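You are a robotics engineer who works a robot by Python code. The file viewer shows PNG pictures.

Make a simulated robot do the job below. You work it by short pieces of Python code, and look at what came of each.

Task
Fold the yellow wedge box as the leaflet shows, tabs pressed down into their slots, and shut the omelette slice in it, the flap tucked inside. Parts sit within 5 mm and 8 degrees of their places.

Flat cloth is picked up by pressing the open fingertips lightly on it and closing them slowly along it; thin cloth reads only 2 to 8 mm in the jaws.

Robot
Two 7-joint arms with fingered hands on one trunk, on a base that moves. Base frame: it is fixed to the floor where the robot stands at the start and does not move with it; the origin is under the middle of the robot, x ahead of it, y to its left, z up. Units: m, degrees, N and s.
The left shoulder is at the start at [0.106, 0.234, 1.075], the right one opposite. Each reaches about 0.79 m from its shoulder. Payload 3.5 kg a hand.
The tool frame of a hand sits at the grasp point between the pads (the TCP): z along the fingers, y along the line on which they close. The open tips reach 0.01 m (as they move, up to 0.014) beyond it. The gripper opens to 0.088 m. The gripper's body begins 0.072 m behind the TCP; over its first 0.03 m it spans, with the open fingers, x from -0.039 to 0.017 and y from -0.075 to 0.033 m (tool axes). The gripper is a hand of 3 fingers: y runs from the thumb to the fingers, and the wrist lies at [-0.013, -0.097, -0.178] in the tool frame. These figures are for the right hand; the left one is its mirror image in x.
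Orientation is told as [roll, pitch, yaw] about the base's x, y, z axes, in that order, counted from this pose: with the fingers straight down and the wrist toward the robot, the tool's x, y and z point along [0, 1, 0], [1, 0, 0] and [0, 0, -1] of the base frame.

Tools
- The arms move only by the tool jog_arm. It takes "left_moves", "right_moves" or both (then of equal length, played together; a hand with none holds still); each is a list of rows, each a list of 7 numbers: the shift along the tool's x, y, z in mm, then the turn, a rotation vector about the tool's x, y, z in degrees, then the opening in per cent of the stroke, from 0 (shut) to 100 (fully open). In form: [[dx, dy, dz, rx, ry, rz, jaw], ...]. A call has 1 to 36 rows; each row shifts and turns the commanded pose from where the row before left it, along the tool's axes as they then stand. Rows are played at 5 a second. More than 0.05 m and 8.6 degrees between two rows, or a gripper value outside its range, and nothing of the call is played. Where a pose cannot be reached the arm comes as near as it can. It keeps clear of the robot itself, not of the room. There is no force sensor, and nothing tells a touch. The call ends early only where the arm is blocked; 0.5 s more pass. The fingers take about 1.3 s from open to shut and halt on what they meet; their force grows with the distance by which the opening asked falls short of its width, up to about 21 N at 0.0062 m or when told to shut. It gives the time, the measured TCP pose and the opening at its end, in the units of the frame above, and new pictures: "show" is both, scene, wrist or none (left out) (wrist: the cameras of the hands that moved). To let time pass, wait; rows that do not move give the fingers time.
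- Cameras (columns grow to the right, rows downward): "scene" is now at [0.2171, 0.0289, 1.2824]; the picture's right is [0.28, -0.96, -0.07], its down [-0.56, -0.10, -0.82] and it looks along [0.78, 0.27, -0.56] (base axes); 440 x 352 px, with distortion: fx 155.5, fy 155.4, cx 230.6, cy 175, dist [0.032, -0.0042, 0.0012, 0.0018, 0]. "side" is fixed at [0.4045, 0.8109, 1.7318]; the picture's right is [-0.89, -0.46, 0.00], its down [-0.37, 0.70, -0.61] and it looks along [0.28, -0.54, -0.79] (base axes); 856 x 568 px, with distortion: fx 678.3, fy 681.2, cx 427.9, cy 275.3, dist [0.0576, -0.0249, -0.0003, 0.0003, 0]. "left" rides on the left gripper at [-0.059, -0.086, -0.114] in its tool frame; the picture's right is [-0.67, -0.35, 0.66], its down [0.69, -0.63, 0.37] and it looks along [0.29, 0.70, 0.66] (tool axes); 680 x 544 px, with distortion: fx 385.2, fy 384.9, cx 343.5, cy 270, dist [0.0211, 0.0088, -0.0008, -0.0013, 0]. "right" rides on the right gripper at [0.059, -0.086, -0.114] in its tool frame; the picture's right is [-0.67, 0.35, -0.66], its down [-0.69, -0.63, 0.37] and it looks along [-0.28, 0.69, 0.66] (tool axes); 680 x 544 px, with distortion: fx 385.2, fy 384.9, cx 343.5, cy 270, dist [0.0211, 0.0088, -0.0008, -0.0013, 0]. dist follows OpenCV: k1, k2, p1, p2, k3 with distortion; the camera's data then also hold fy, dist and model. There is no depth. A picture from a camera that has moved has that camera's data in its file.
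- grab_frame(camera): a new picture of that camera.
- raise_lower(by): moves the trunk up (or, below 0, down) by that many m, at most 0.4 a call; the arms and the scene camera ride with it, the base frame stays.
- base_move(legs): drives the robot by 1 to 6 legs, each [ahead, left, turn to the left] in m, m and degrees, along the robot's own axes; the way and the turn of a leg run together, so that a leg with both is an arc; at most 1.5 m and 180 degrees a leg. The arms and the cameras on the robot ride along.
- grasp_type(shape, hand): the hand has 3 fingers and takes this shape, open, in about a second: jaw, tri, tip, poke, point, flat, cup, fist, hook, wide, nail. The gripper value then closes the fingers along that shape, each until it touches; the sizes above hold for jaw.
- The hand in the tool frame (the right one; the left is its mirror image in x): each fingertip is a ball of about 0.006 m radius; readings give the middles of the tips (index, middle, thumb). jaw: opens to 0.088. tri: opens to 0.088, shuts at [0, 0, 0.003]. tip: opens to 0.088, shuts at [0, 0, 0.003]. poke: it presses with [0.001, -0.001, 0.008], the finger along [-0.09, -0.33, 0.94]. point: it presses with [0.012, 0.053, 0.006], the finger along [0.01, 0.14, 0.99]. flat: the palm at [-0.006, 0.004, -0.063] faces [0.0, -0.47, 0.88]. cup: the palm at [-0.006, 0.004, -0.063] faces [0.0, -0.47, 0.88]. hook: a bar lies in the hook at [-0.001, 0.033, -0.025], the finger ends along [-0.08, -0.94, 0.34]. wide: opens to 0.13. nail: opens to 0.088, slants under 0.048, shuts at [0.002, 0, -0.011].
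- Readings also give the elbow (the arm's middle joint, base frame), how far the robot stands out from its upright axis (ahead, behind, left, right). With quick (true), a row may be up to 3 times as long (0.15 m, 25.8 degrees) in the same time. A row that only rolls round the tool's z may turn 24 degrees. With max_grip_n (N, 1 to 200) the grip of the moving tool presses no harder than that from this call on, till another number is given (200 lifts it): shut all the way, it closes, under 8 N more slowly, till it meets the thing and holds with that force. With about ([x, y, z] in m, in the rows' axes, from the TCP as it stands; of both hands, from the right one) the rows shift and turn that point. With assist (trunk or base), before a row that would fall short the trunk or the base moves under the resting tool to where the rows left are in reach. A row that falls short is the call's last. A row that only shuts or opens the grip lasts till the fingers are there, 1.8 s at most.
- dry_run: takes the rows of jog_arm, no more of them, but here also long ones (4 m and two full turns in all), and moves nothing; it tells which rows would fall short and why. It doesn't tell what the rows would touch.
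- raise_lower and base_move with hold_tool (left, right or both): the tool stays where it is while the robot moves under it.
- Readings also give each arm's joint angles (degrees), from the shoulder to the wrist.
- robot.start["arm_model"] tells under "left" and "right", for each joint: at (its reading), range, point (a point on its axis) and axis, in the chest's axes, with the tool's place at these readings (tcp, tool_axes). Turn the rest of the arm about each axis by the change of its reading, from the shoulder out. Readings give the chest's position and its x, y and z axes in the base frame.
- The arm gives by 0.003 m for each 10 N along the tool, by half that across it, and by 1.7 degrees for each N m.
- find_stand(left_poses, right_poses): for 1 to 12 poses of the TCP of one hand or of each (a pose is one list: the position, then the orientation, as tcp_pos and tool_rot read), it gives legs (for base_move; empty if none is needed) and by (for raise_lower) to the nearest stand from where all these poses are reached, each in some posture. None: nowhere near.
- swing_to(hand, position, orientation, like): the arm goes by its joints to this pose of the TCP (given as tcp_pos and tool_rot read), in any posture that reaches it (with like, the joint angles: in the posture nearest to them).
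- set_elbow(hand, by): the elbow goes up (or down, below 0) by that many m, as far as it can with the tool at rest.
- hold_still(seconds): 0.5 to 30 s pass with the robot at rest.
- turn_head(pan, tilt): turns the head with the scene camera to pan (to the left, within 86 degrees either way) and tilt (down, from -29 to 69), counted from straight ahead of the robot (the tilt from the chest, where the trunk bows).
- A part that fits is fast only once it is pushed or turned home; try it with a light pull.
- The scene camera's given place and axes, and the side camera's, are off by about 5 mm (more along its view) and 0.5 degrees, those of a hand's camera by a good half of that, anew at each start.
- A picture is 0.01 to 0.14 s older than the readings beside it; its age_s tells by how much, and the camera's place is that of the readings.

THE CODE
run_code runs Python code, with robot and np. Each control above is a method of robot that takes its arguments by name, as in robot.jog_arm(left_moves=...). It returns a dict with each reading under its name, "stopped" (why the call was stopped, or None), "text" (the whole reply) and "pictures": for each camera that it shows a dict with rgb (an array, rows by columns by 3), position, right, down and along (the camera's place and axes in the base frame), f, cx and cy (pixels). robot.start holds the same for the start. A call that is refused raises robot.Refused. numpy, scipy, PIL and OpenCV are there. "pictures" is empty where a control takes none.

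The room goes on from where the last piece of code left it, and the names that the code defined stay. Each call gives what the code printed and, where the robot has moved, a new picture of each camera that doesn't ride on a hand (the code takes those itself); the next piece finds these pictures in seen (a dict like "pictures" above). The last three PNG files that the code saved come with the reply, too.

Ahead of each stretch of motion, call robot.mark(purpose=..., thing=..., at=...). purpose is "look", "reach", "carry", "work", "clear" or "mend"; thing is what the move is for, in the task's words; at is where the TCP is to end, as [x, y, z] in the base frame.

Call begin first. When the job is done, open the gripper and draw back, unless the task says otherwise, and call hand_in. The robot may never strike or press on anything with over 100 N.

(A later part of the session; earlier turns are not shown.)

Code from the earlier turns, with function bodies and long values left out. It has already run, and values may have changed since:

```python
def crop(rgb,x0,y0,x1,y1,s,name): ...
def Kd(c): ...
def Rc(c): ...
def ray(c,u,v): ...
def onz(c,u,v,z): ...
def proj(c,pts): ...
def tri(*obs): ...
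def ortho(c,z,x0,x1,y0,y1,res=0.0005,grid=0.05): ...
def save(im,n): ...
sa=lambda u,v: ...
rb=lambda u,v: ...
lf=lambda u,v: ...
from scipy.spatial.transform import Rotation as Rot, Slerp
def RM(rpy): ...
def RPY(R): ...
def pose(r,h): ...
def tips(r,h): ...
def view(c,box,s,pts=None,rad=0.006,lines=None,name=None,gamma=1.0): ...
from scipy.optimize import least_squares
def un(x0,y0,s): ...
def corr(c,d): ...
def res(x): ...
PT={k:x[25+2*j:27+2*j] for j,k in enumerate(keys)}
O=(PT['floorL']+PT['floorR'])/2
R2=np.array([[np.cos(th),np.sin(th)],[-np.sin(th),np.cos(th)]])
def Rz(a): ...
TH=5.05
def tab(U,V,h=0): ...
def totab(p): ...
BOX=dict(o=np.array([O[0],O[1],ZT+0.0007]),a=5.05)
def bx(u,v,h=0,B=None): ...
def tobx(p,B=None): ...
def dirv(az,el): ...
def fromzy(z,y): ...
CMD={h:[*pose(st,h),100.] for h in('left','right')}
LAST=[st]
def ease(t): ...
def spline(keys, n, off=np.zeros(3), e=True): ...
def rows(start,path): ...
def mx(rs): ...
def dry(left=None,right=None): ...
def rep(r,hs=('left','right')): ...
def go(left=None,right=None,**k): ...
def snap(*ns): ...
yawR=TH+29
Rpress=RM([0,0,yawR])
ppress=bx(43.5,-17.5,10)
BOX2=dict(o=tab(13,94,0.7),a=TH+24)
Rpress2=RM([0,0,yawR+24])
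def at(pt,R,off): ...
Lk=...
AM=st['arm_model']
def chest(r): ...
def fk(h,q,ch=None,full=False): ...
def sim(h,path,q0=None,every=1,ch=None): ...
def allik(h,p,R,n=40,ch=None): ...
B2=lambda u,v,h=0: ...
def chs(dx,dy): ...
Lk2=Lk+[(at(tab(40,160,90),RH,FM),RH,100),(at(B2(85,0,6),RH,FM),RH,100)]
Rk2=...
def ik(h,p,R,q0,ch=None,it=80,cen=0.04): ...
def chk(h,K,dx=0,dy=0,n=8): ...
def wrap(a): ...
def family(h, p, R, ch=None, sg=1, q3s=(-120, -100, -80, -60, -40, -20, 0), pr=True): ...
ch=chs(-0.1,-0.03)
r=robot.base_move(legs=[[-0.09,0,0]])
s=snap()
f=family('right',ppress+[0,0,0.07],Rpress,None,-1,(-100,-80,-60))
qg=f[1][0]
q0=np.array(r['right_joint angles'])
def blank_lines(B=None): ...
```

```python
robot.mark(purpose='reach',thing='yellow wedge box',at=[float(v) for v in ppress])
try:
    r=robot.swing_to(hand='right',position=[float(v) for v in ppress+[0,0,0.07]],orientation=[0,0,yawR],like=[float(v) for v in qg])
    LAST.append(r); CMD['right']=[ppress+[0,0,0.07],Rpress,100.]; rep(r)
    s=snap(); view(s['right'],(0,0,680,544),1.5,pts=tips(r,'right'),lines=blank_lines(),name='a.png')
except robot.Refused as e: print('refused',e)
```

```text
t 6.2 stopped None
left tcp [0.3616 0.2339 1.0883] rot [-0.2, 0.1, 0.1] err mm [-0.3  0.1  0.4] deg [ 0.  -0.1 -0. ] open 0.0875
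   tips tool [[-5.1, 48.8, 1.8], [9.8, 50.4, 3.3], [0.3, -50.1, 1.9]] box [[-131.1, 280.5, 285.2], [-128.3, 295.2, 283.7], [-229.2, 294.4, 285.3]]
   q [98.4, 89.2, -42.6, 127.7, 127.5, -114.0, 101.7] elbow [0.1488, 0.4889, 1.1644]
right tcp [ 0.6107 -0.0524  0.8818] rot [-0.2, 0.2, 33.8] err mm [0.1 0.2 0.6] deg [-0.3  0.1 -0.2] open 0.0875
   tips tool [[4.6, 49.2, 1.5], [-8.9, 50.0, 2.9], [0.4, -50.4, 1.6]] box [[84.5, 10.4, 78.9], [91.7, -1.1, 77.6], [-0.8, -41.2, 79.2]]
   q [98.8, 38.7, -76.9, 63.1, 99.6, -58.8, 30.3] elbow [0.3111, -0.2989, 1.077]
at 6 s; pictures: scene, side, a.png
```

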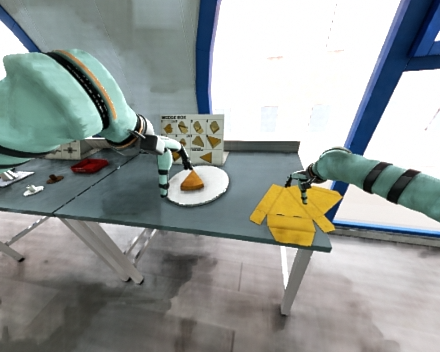

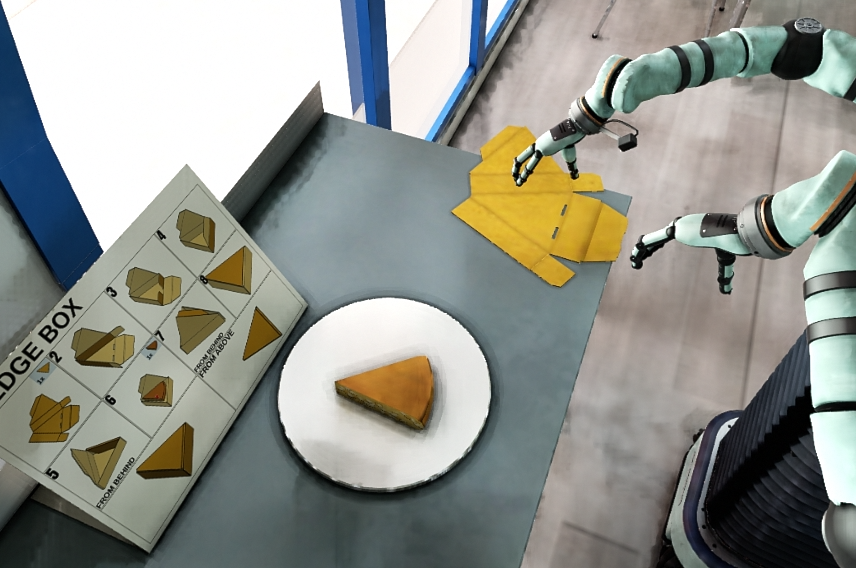

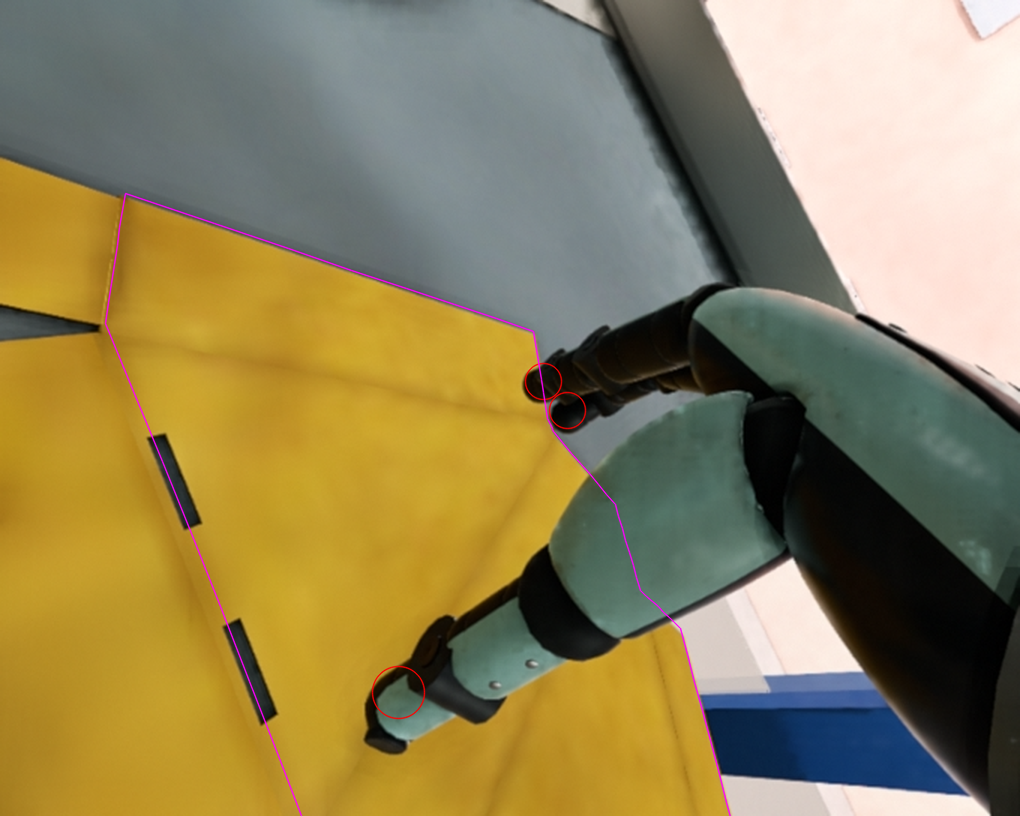

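```python
pl=spline([CMD['left'],Lk[0]],15)
pr=spline([CMD['right'],(bx(43.5,-17.5,17),Rpress,68)],8)
d=dry(left=pl,right=pr)
if 'every row is in reach' in d['text']:
    robot.mark(purpose='reach',thing='yellow wedge box',at=[float(v) for v in ppress])
    r=go(left=pl,right=pr)
    s=snap(); view(s['right'],(0,0,680,544),1.5,pts=tips(r,'right'),lines=blank_lines(),name='a.png'); view(s['left'],(0,0,680,544),1.5,pts=tips(r,'left'),lines=blank_lines()+[[tab(0,600),tab(0,0),tab(400,0)]],name='b.png')
```

```text
{'left_moves': (15, (np.float64(25.4), np.float64(4.8))), 'right_moves': (15, (np.float64(10.3), np.float64(0.0)))}
every row is in reach
left fingertips at the last pose, as now bent (base frame): [[0.499, 0.109, 0.872], [0.503, 0.118, 0.862], [0.411, 0.095, 0.829]]
right fingertips at the last pose, as now bent (base frame): [[0.648, -0.021, 0.816], [0.657, -0.032, 0.815], [0.569, -0.081, 0.817]]
t 10.2 stopped None
left tcp [0.4549 0.1051 0.8495] rot [-50.8, -24.2, 11.4] err mm [-1.8  0.   1.4] deg [ 0.2  0.  -0.2] open 0.0875
   tips tool [[-5.1, 48.8, 1.8], [9.8, 50.4, 3.3], [0.3, -50.1, 1.9]] box [[-54.1, 153.5, 70.9], [-48.5, 162.4, 60.1], [-142.4, 147.0, 26.5]]
   q [33.0, 52.1, -35.8, 123.2, 8.9, -42.0, 112.9] elbow [0.1201, 0.4502, 0.8782]
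right tcp [ 0.6101 -0.0535  0.8182] rot [-0.2, 0.2, 34.0] err mm [-0.5 -0.9  0. ] deg [-0.3  0.1 -0. ] open 0.0584
   tips tool [[5.0, 36.3, 3.1], [-8.8, 36.0, 2.8], [0.5, -35.6, 2.2]] box [[72.3, 3.6, 13.8], [78.7, -8.6, 14.1], [11.5, -35.2, 14.9]]
   q [93.1, 35.8, -77.6, 60.8, 93.8, -52.6, 28.4] elbow [0.312, -0.2944, 1.0457]
at 10 s; pictures: scene, side, a.png, b.png
```

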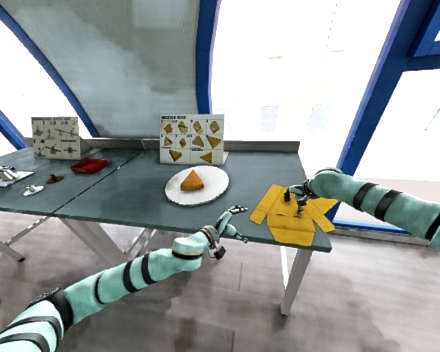

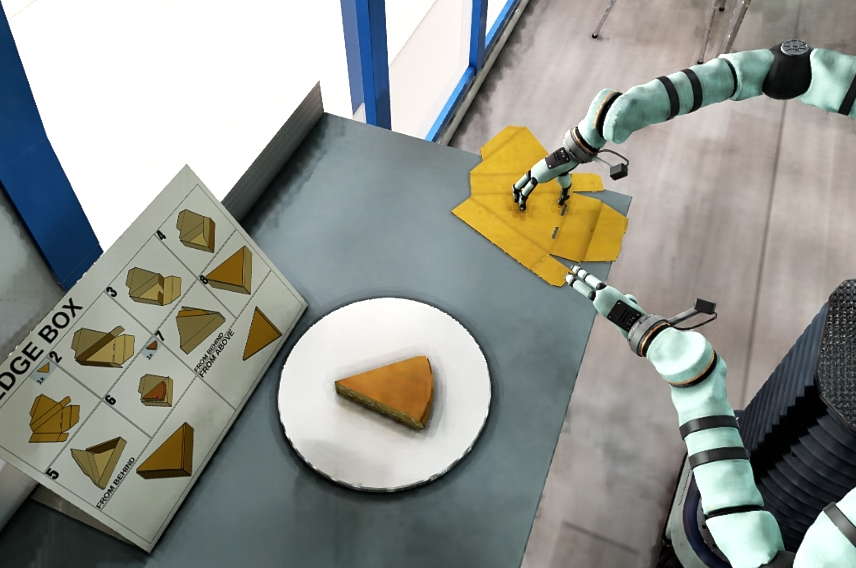

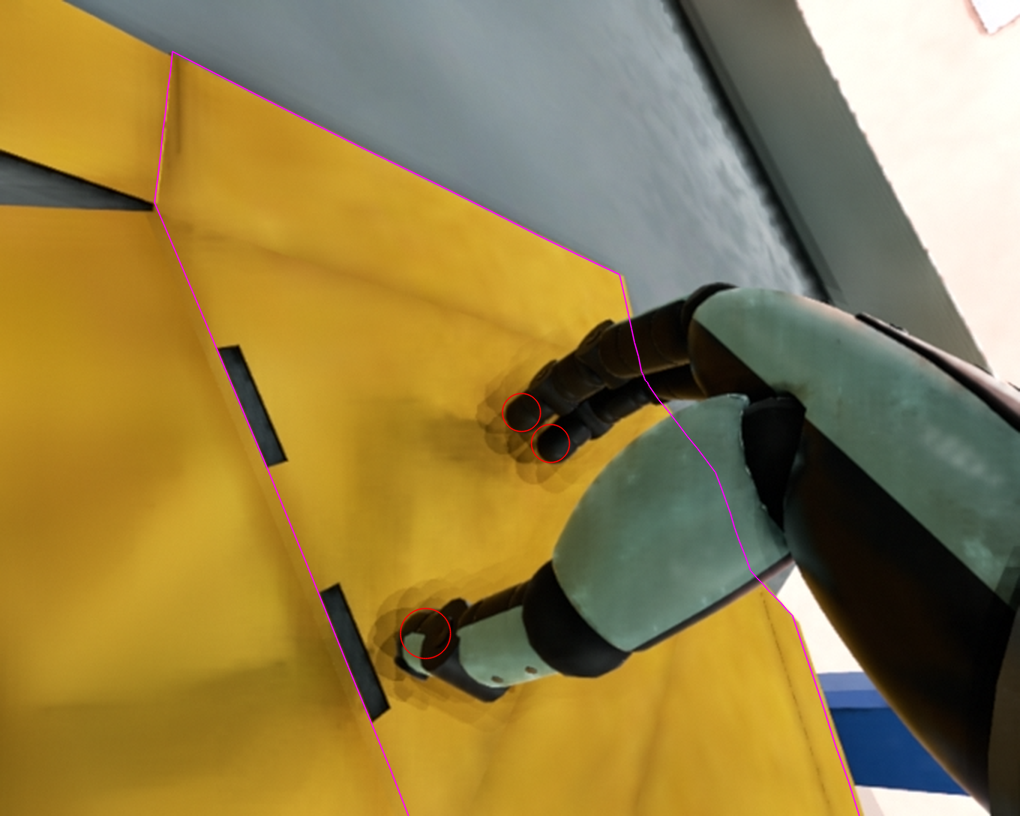

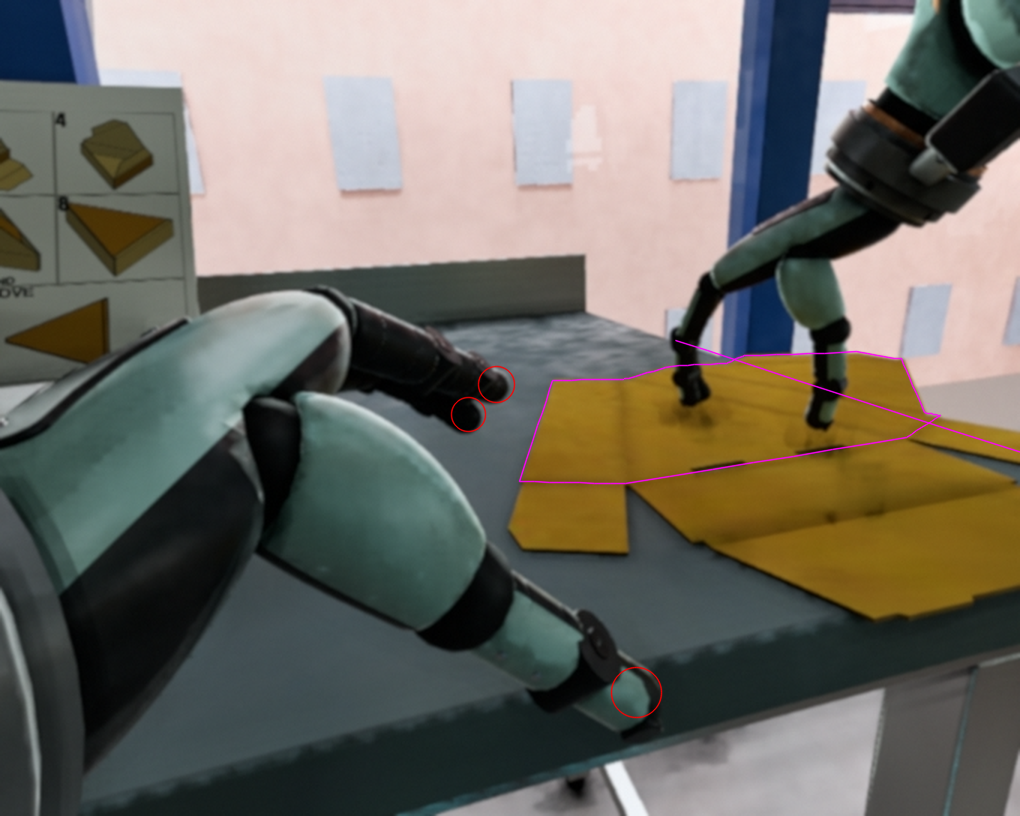

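```python
robot.mark(purpose='reach',thing='yellow wedge box',at=[float(v) for v in bx(43.5,-17.5,6)])
r=go(right=spline([CMD['right'],(bx(43.5,-17.5,6),Rpress,68)],3))
s=snap('left','right'); view(s['left'],(380,130,680,380),3.5,pts=tips(r,'right'),name='a.png');
```

```text
t 11.2 stopped None
left tcp [0.4533 0.1066 0.849 ] rot [-50.8, -24.2, 11.4] err mm [-3.4  1.5  0.9] deg [ 0.2  0.  -0.2] open 0.0875
   tips tool [[-5.1, 48.8, 1.8], [9.8, 50.4, 3.3], [0.3, -50.1, 1.9]] box [[-55.6, 155.1, 70.4], [-49.9, 164.1, 59.6], [-143.9, 148.7, 26.0]]
   q [33.0, 52.0, -35.9, 123.0, 8.9, -41.9, 112.9] elbow [0.1214, 0.4507, 0.8791]
right tcp [ 0.6112 -0.0524  0.8111] rot [-0.2, -0.2, 33.9] err mm [0.6 0.2 3.9] deg [-0.1 -0.3 -0.2] open 0.0584
   tips tool [[5.0, 36.3, 3.1], [-8.8, 36.0, 2.8], [0.5, -35.6, 2.2]] box [[73.5, 4.5, 6.9], [79.9, -7.7, 7.3], [12.7, -34.1, 7.6]]
   q [92.2, 35.0, -77.5, 59.7, 93.1, -51.4, 27.7] elbow [0.3116, -0.292, 1.0411]
at 11 s; pictures: scene, side, a.png
```

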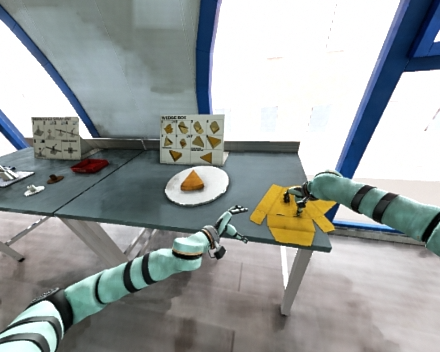

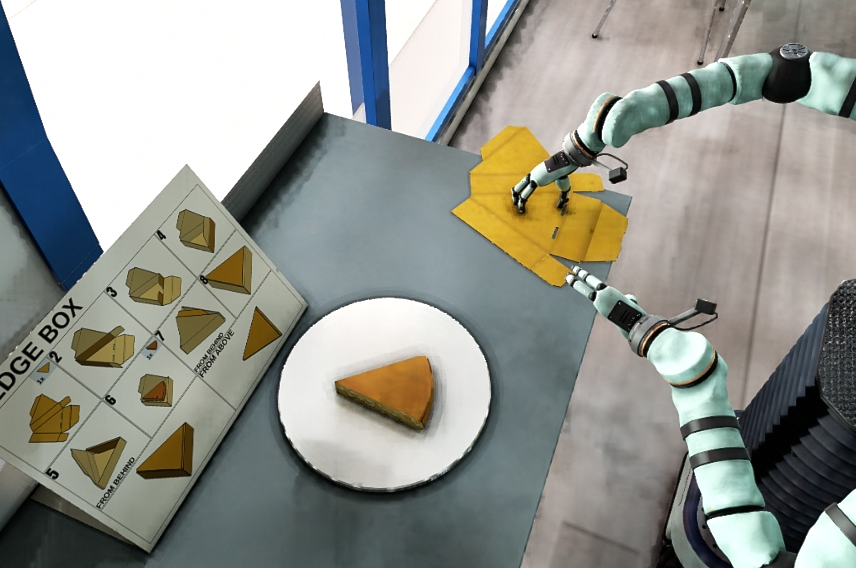

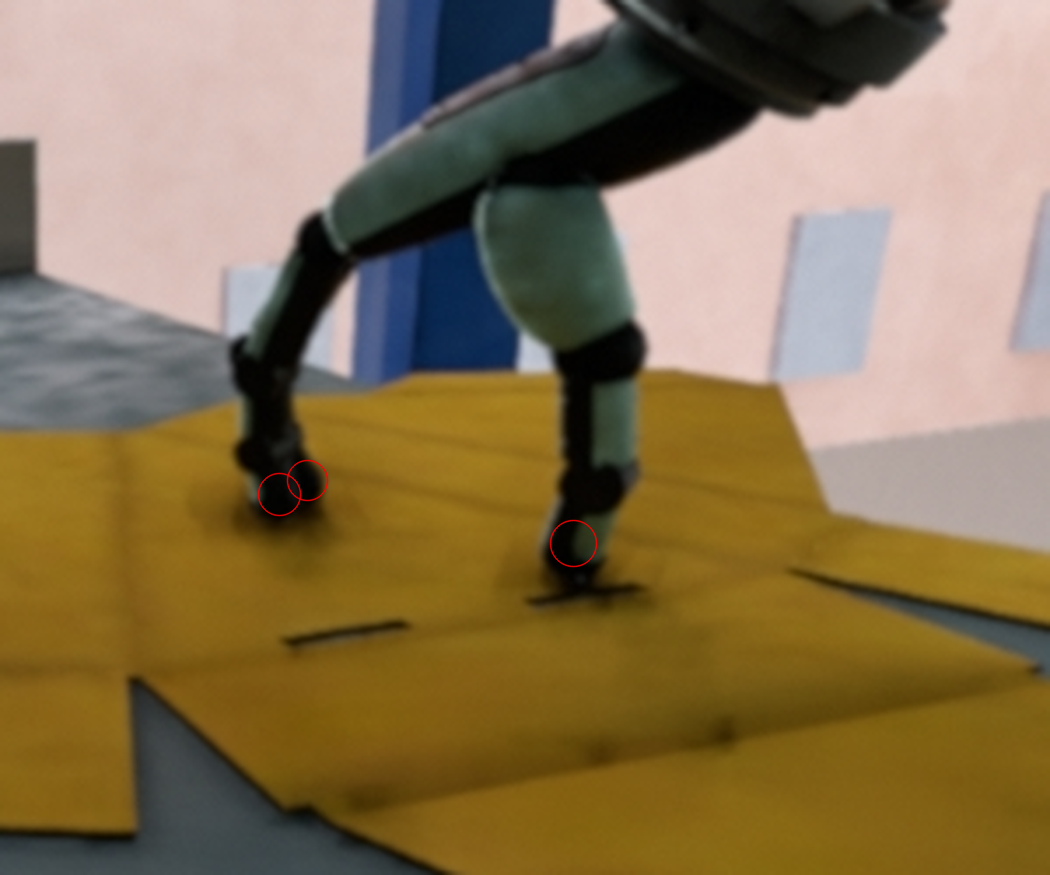

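```python
tgt=bx(43.5,-17.5,6.5,BOX2)
robot.mark(purpose='carry',thing='yellow wedge box',at=[float(v) for v in tgt])
r=go(right=spline([CMD['right'],(tgt,Rpress2,68)],12))
s=snap(); 
EDGE=[[tab(0,v) for v in (600,400,300,200,100,0)]+[tab(100,0),tab(400,0)]]
view(s['right'],(0,0,680,544),1.5,lines=blank_lines(BOX2)+EDGE,name='a.png'); view(s['left'],(0,0,680,544),1.5,pts=tips(r,'left'),lines=blank_lines(BOX2)+EDGE,name='b.png');
```

```text
t 14.1 stopped None
left tcp [0.4546 0.1045 0.8497] rot [-50.8, -24.2, 11.3] err mm [-2.1 -0.6  1.6] deg [ 0.2  0.  -0.3] open 0.0875
   tips tool [[-5.1, 48.8, 1.8], [9.8, 50.4, 3.3], [0.3, -50.1, 1.9]] box [[-54.5, 152.8, 71.1], [-48.8, 161.8, 60.3], [-142.8, 146.5, 26.7]]
   q [33.1, 52.2, -35.8, 123.2, 9.1, -42.1, 113.0] elbow [0.1242, 0.4507, 0.8777]
right tcp [ 0.5229 -0.0614  0.8118] rot [-0.2, -0.4, 58.0] err mm [ 1.1 -0.5  4.1] deg [ 0.2 -0.4 -0.1] open 0.0587
   tips tool [[5.0, 36.3, 3.1], [-9.4, 35.4, 3.1], [-0.1, -37.6, 2.0]] box [[-26.7, 13.4, 7.7], [-15.8, 4.0, 7.8], [-67.2, -48.6, 8.3]]
   q [86.7, 48.1, -74.1, 83.6, 101.5, -51.5, 8.0] elbow [0.289, -0.3592, 1.0362]
at 14 s; pictures: scene, side, a.png, b.png
```

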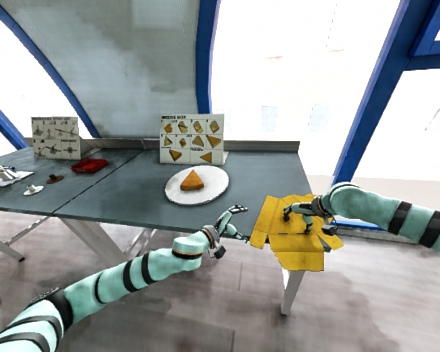

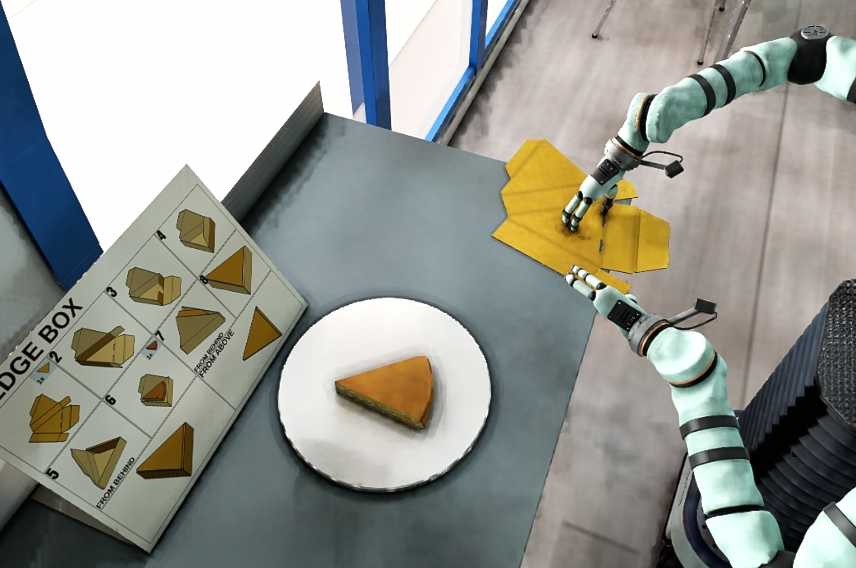

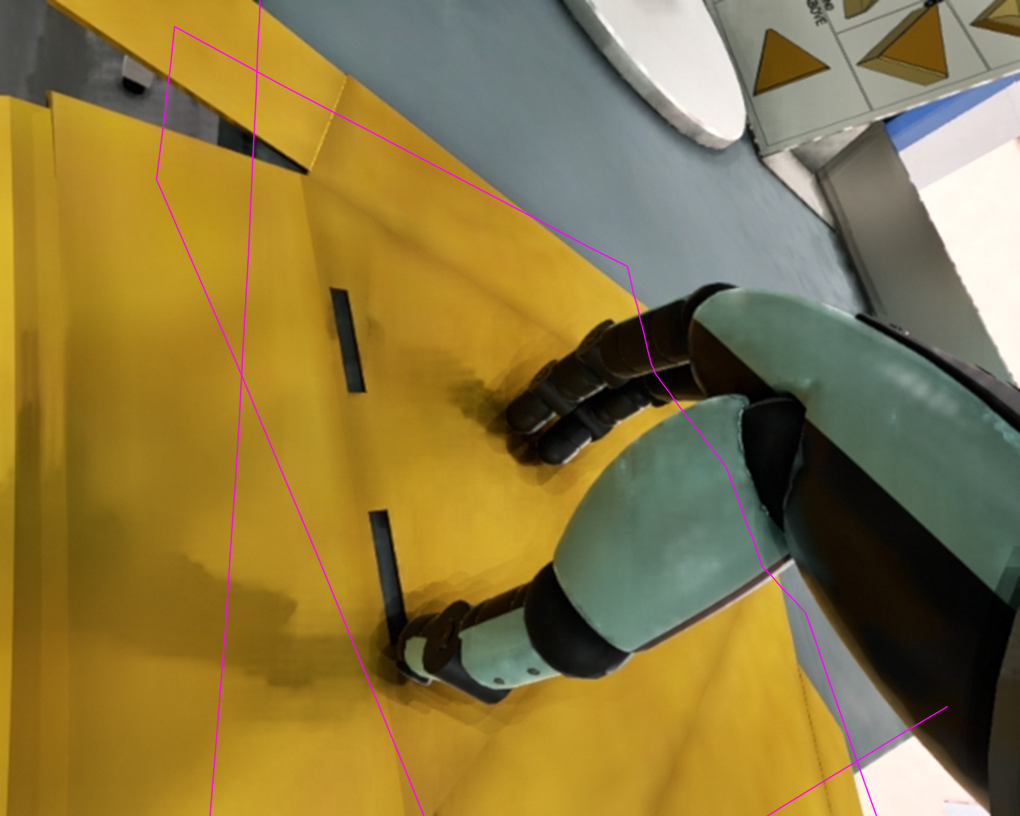

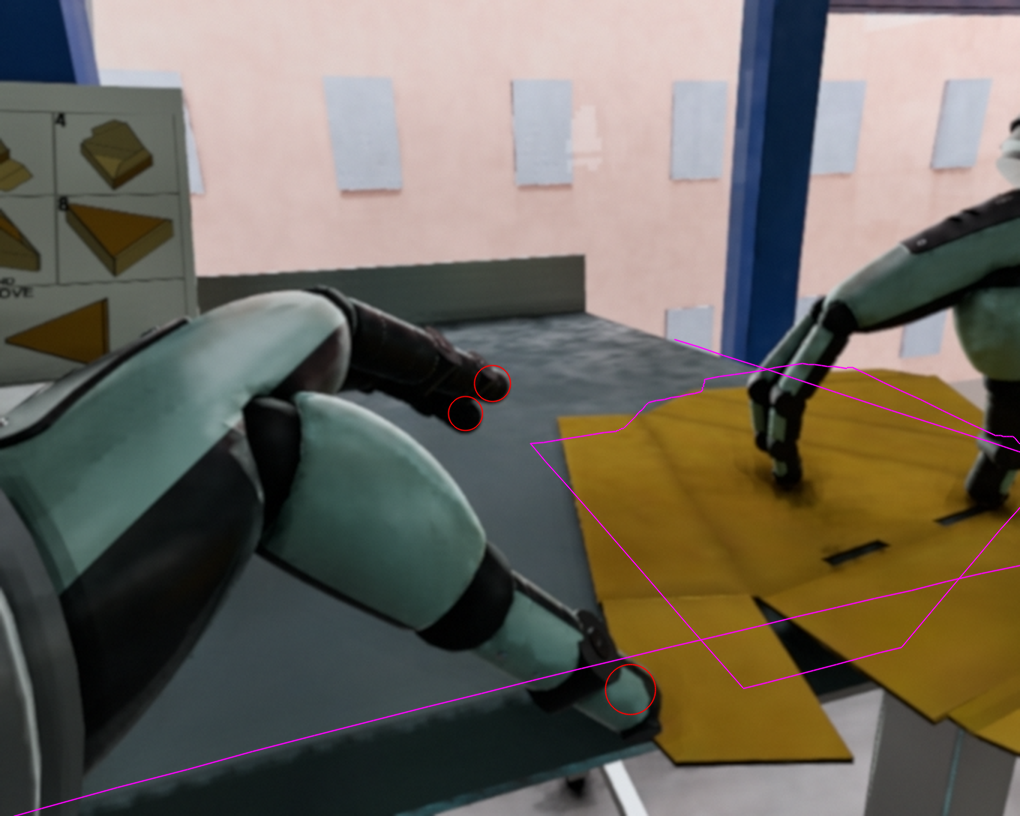

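```python
m_=lambda L:[(a,-b) for a,b in L]
LW=[(0,81.8),(175,3.8),(196.2,51.8),(21.2,129.7)]
LE=[(0.2,82.3),(20.4,128.3),(-21.6,145.3),(-38.2,143.6),(-54.3,106.6)]
PAN={ # name:(parent,hinge a,hinge b (positive angle lifts the panel),polygon)
'floor':(None,None,None,[(0,81.8),(175,3.8),(175,-3.8),(0,-81.8)]),
'L':('floor',(0,81.8),(175,3.8),LW),
'R':('floor',(175,-3.8),(0,-81.8),[(0,-81.8),(175,-3.8),(196.8,-53.0),(21.8,-130.0)]),
'eL':('L',(0,81.8),(21.2,129.7),LE),
'eR':('R',(21.2,-129.7),(0,-81.8),m_(LE)),
'lid':('R',(196.8,-53.0),(27.5,-127.5),[(197.5,-54.5),(27.9,-126.5),(138.1,-226.9)]),
'flap':('lid',(185.1,-97.9),(140.9,-223),[(185.1,-97.9),(202.8,-128.3),(171.6,-216.6),(140.9,-223)]),
'E':('floor',(-1,-81),(-1,81),[(-1,81),(-55.4,81),(-55.4,-81),(-1,-81)]),
'S':('E',(-55.4,-75),(-55.4,75),[(-55.4,75.7),(-60.9,75.7),(-60.9,-75.7),(-55.4,-75.7)]),
'I':('S',(-60.9,-75),(-60.9,75),[(-60.9,75.7),(-112,53.2),(-112,42.4),(-114.2,42.4),(-114.2,17.9),(-112,17.9),(-112,-17.9),(-114.2,-17.9),(-114.2,-42.4),(-112,-42.4),(-112,-53.2),(-60.9,-75.7)]),
}
ANG={k:0. for k in PAN}
def pmap(n,P3,A):
    P3=np.array(P3,float)
    while PAN[n][0]:
        par,a,b,_=PAN[n]; a=np.r_[a,0.]; d=np.r_[b,0.]-a; d/=np.linalg.norm(d)
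        P3=(P3-a)@Rot.from_rotvec(d*np.radians(A[n])).as_matrix().T+a; n=par
    return P3
def pw(n,u,v,h=0,A=None,B=None): return bx(*pmap(n,[u,v,h],A or ANG),B)
def model(A=None,B=None,only=None):
    out=[[pw(n,*p,0,A,B) for p in PAN[n][3]+PAN[n][3][:1]] for n in (only or PAN)]
    for sg in(1,-1): out.append([bx(u,sg*v,0,B) for u,v in[(0.4,15.4),(5.2,15.4),(5.2,45),(0.4,45),(0.4,15.4)]])
    return out
for n,p in(('L',(100,90)),('R',(100,-90)),('eL',(-30,120)),('eR',(-30,-120)),('lid',(130,-200)),('flap',(190,-170)),('E',(-40,0)),('I',(-100,0))):
    A=dict(ANG);A[n]=20; assert pmap(n,[*p,0],A)[2]>0,n
def fit(obs,free,apply=True):
    # obs: (cam,(u,v),panel,(pu,pv)) point picks, or (cam,(u,v),panel,(a,b)) picks on an edge a-b
    def mk(x):
        A=dict(ANG);B=dict(o=BOX['o'].copy(),a=BOX['a'])
        for k,v in zip(free,x):
            if k in 'xyz' and len(k)==1: B['o']['xyz'.index(k)]+=v/1000
            elif k=='a': B['a']+=v
            else: A[k]+=v
        return A,B
    def rs(x):
        A,B=mk(x); o=[]
        for c,uv,n,p in obs:
            if np.ndim(p)==1: o+=list(proj(c,pw(n,*p,0,A,B))[0]-uv)
            else:
                a,b=[pw(n,*q,0,A,B) for q in p]; oo,rr=ray(c,*uv); nn=np.cross(a-oo,b-oo); o.append(nn@rr/np.linalg.norm(nn)*c['f'])
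        return np.array(o)
    so=least_squares(rs,np.zeros(len(free)),loss='soft_l1',f_scale=2); A,B=mk(so.x)
    print('res',rs(so.x).round(1)); print('box',B['o'],'table',totab(B['o']).round(1),'a %.1f'%B['a'],{k:round(float(v),1) for k,v in A.items() if k!='floor'})
    if apply: ANG.update(A); BOX.update(B)
    return A,B
f15=un(0,0,1.5); cr,cl=s['right'],s['left']
fit([(cr,f15(308,173),'floor',(0,81.8)),(cr,f15(347,75),'L',(21.2,129.7)),(cr,f15(347,289),'floor',(5.2,45)),(cr,f15(366,391),'floor',(5.2,15.4)),(cr,f15(387,510),'floor',(5.2,-15.4)),
(cl,f15(557,417),'L',(196.2,51.8)),(cl,f15(752,595),'floor',(0,81.8)),(cl,f15(852,760),'eL',(-54.3,106.6)),(cl,f15(935,720),'E',(-55.4,81)),(cr,f15(49,91),'E',(-55.4,81))],['x','y','z','a','E'])
print('Lwall near',totab(pw('L',0,81.8)),totab(pw('L',21.2,129.7)),'Rwall',totab(pw('R',21.8,-130)),'tips',tobx(tips(LAST[-1],'right')))
view(cr,(0,0,680,544),1.5,lines=model()+EDGE,name='a.png'); view(cl,(0,0,680,544),1.5,lines=model()+EDGE,name='b.png'); view(s['side'],(470,120,700,320),4,lines=model()+EDGE,name='c.png');
```

```text
res [-1.5  0.4 -0.6 -0.9 -1.7  1.3 -1.9  0.1 -1.6 -1.7 -1.5 -0.2 -0.1 -1.2  0.8 -4.7 -2.7 -1.8 -0.1  1.1]
box [ 0.4879 -0.0491  0.8003] table [ 27.2 110.4  -0.2] a 14.1 {'L': 0.0, 'R': 0.0, 'eL': 0.0, 'eR': 0.0, 'lid': 0.0, 'flap': 0.0, 'E': -0.2, 'S': 0.0, 'I': 0.0}
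Lwall near [ 14.2795 191.1785  -0.2177] [ 27.6725 241.8191  -0.2177] Rwall [ 69.1584 -14.5465  -0.2177] tips [[ 53.6359   8.3614   8.6538]
 [ 62.9702  -2.6403   8.6978]
 [  3.9072 -46.5487   9.2556]]
at 14 s; pictures: a.png, b.png, c.png
```

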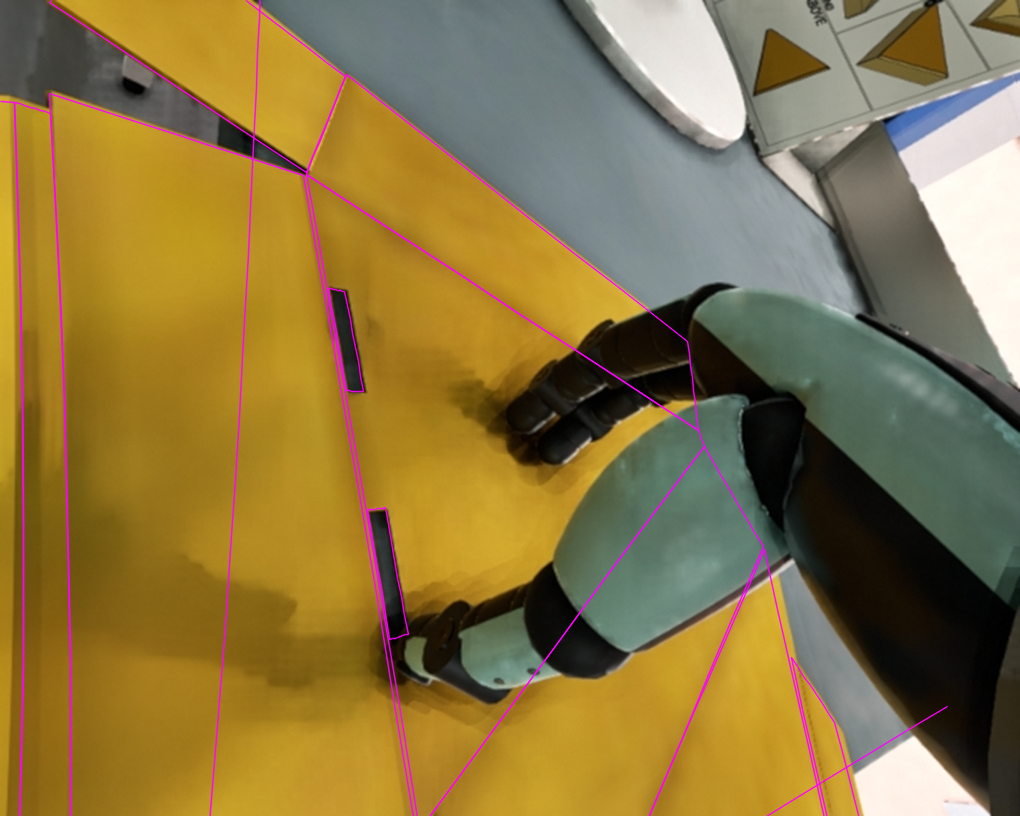

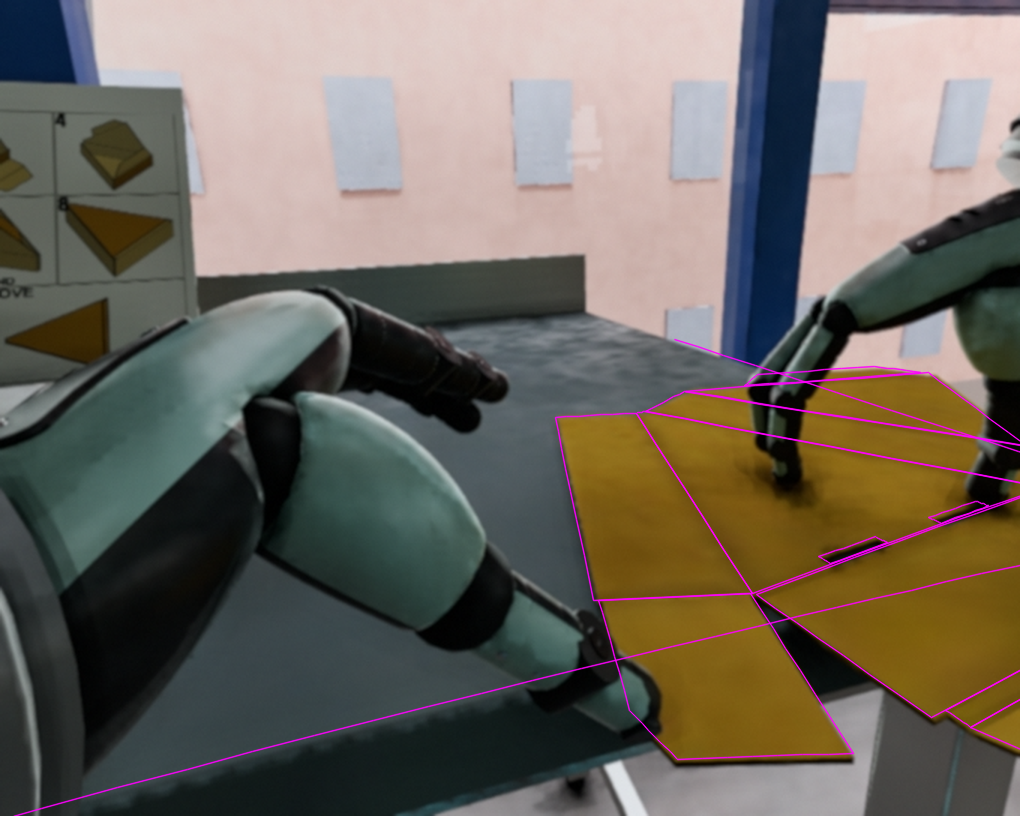

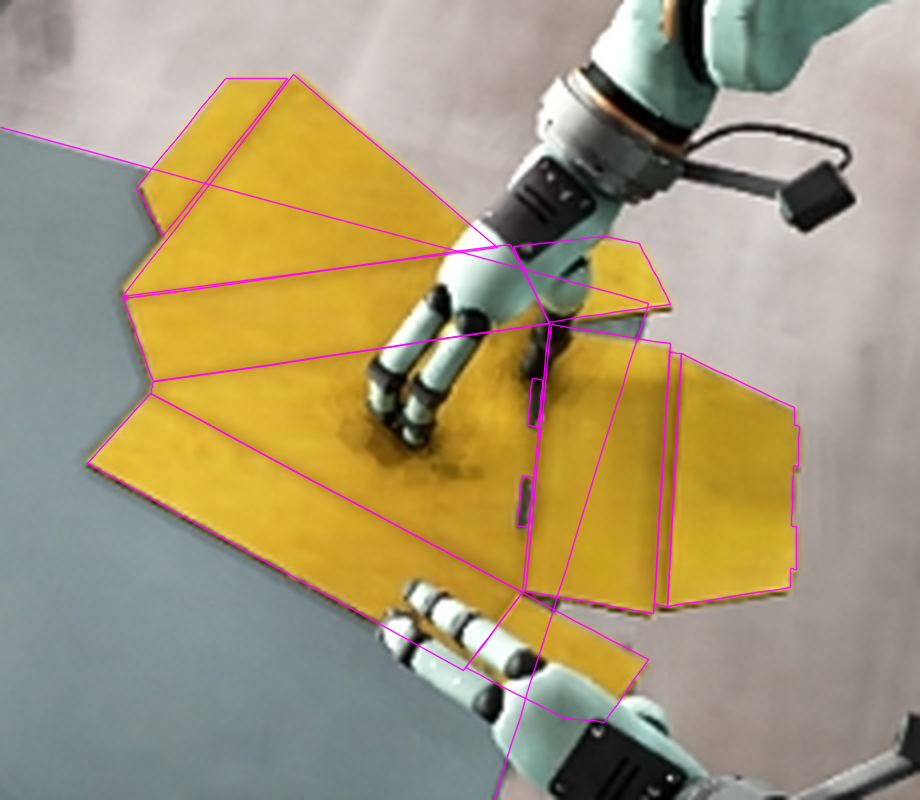

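```python
view(cl,(470,240,680,380),6,pts=tips(LAST[-1],'right'),name='a.png',gamma=0.6); view(cr,(220,240,420,490),5,pts=tips(LAST[-1],'right'),name='b.png',gamma=0.6)
print([ (np.array(l['right_tcp_pos']),np.array(l['left_tcp_pos']),l['chest position']) for l in LAST[-3:]])
```

```text
[(array([ 0.6101, -0.0535,  0.8182]), array([0.4549, 0.1051, 0.8495]), [-0.0433, 0.0009, 1.0694]), (array([ 0.6112, -0.0524,  0.8111]), array([0.4533, 0.1066, 0.849 ]), [-0.0435, 0.0014, 1.0686]), (array([ 0.5229, -0.0614,  0.8118]), array([0.4546, 0.1045, 0.8497]), [-0.0432, 0.0005, 1.0677])]
at 14 s; pictures: a.png, b.png
```

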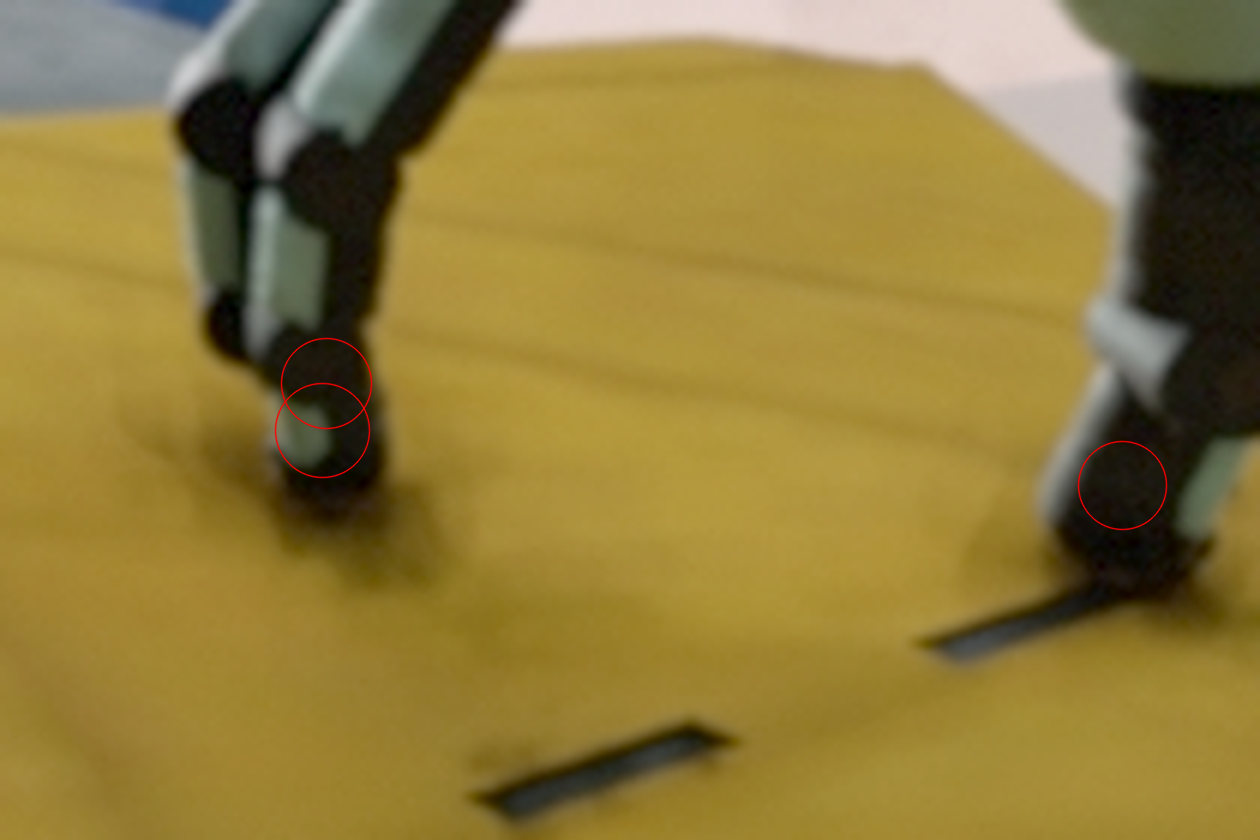

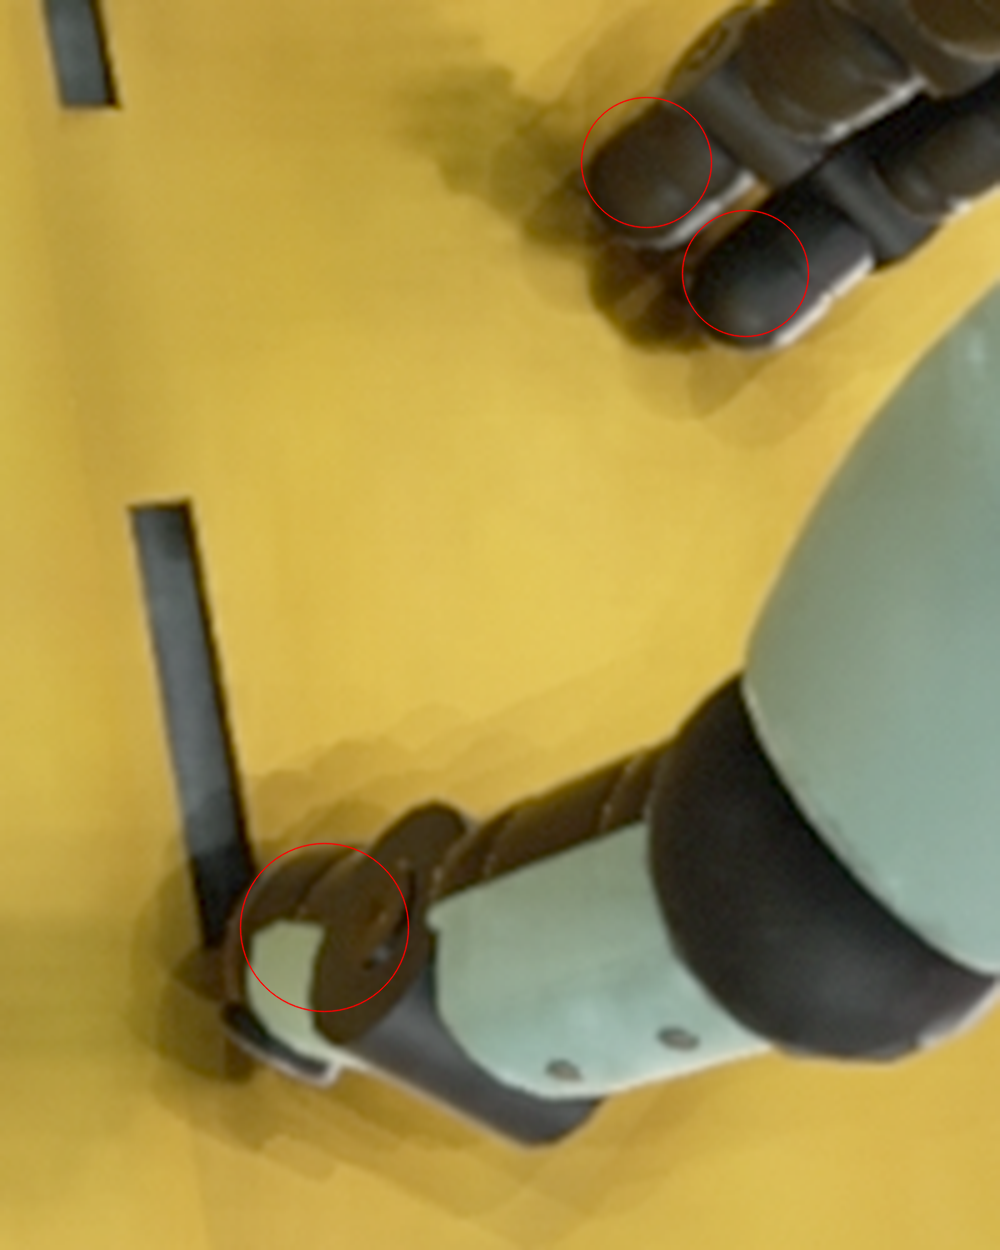

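```python
p0,R0_,j=CMD['right']
tgt=p0+Rz(TH)@np.array([-0.042,-0.004,0]); Rt=Rz(3)@R0_@Rot.from_euler('x',-1.0,degrees=True).as_matrix()
print((Rt@[0,0.036,0])[2])
if (Rt@[0,0.036,0])[2]>0: Rt=Rz(3)@R0_@Rot.from_euler('x',1.0,degrees=True).as_matrix()
robot.mark(purpose='carry',thing='yellow wedge box',at=[float(v) for v in tgt])
r=go(right=spline([CMD['right'],(tgt,Rt,68)],7))
s=snap(); cr,cl=s['right'],s['left']
Bp=dict(o=BOX['o']+tgt-p0,a=BOX['a'])
view(cr,(0,0,680,544),1.5,lines=model(B=Bp)+EDGE,name='a.png'); view(cl,(0,0,680,544),1.5,lines=model(B=Bp)+EDGE,name='b.png');
```

```text
0.0006282866317422062
t 15.7 stopped None
left tcp [0.4545 0.1048 0.8497] rot [-50.8, -24.2, 11.4] err mm [-2.2 -0.3  1.6] deg [ 0.2  0.  -0.2] open 0.0875
   tips tool [[-5.1, 48.8, 1.8], [9.8, 50.4, 3.3], [0.3, -50.1, 1.9]] box [[48.2, 150.8, 72.0], [55.2, 158.7, 61.2], [-40.0, 158.3, 27.6]]
   q [33.1, 52.1, -35.8, 123.2, 9.1, -42.1, 113.0] elbow [0.1242, 0.4507, 0.8777]
right tcp [ 0.4807 -0.0677  0.8126] rot [0.2, 0.3, 60.9] err mm [0.4 0.9 4.9] deg [ 0.7 -0.2 -0.2] open 0.059
   tips tool [[5.0, 36.3, 3.1], [-9.5, 36.7, 3.5], [0.1, -35.9, 2.3]] box [[9.6, 13.6, 9.0], [20.5, 4.0, 8.6], [-36.2, -42.3, 10.2]]
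   q [85.4, 53.3, -74.6, 94.5, 99.1, -51.6, 11.6] elbow [0.2732, -0.3869, 1.0432]
at 16 s; pictures: scene, side, a.png, b.png
```

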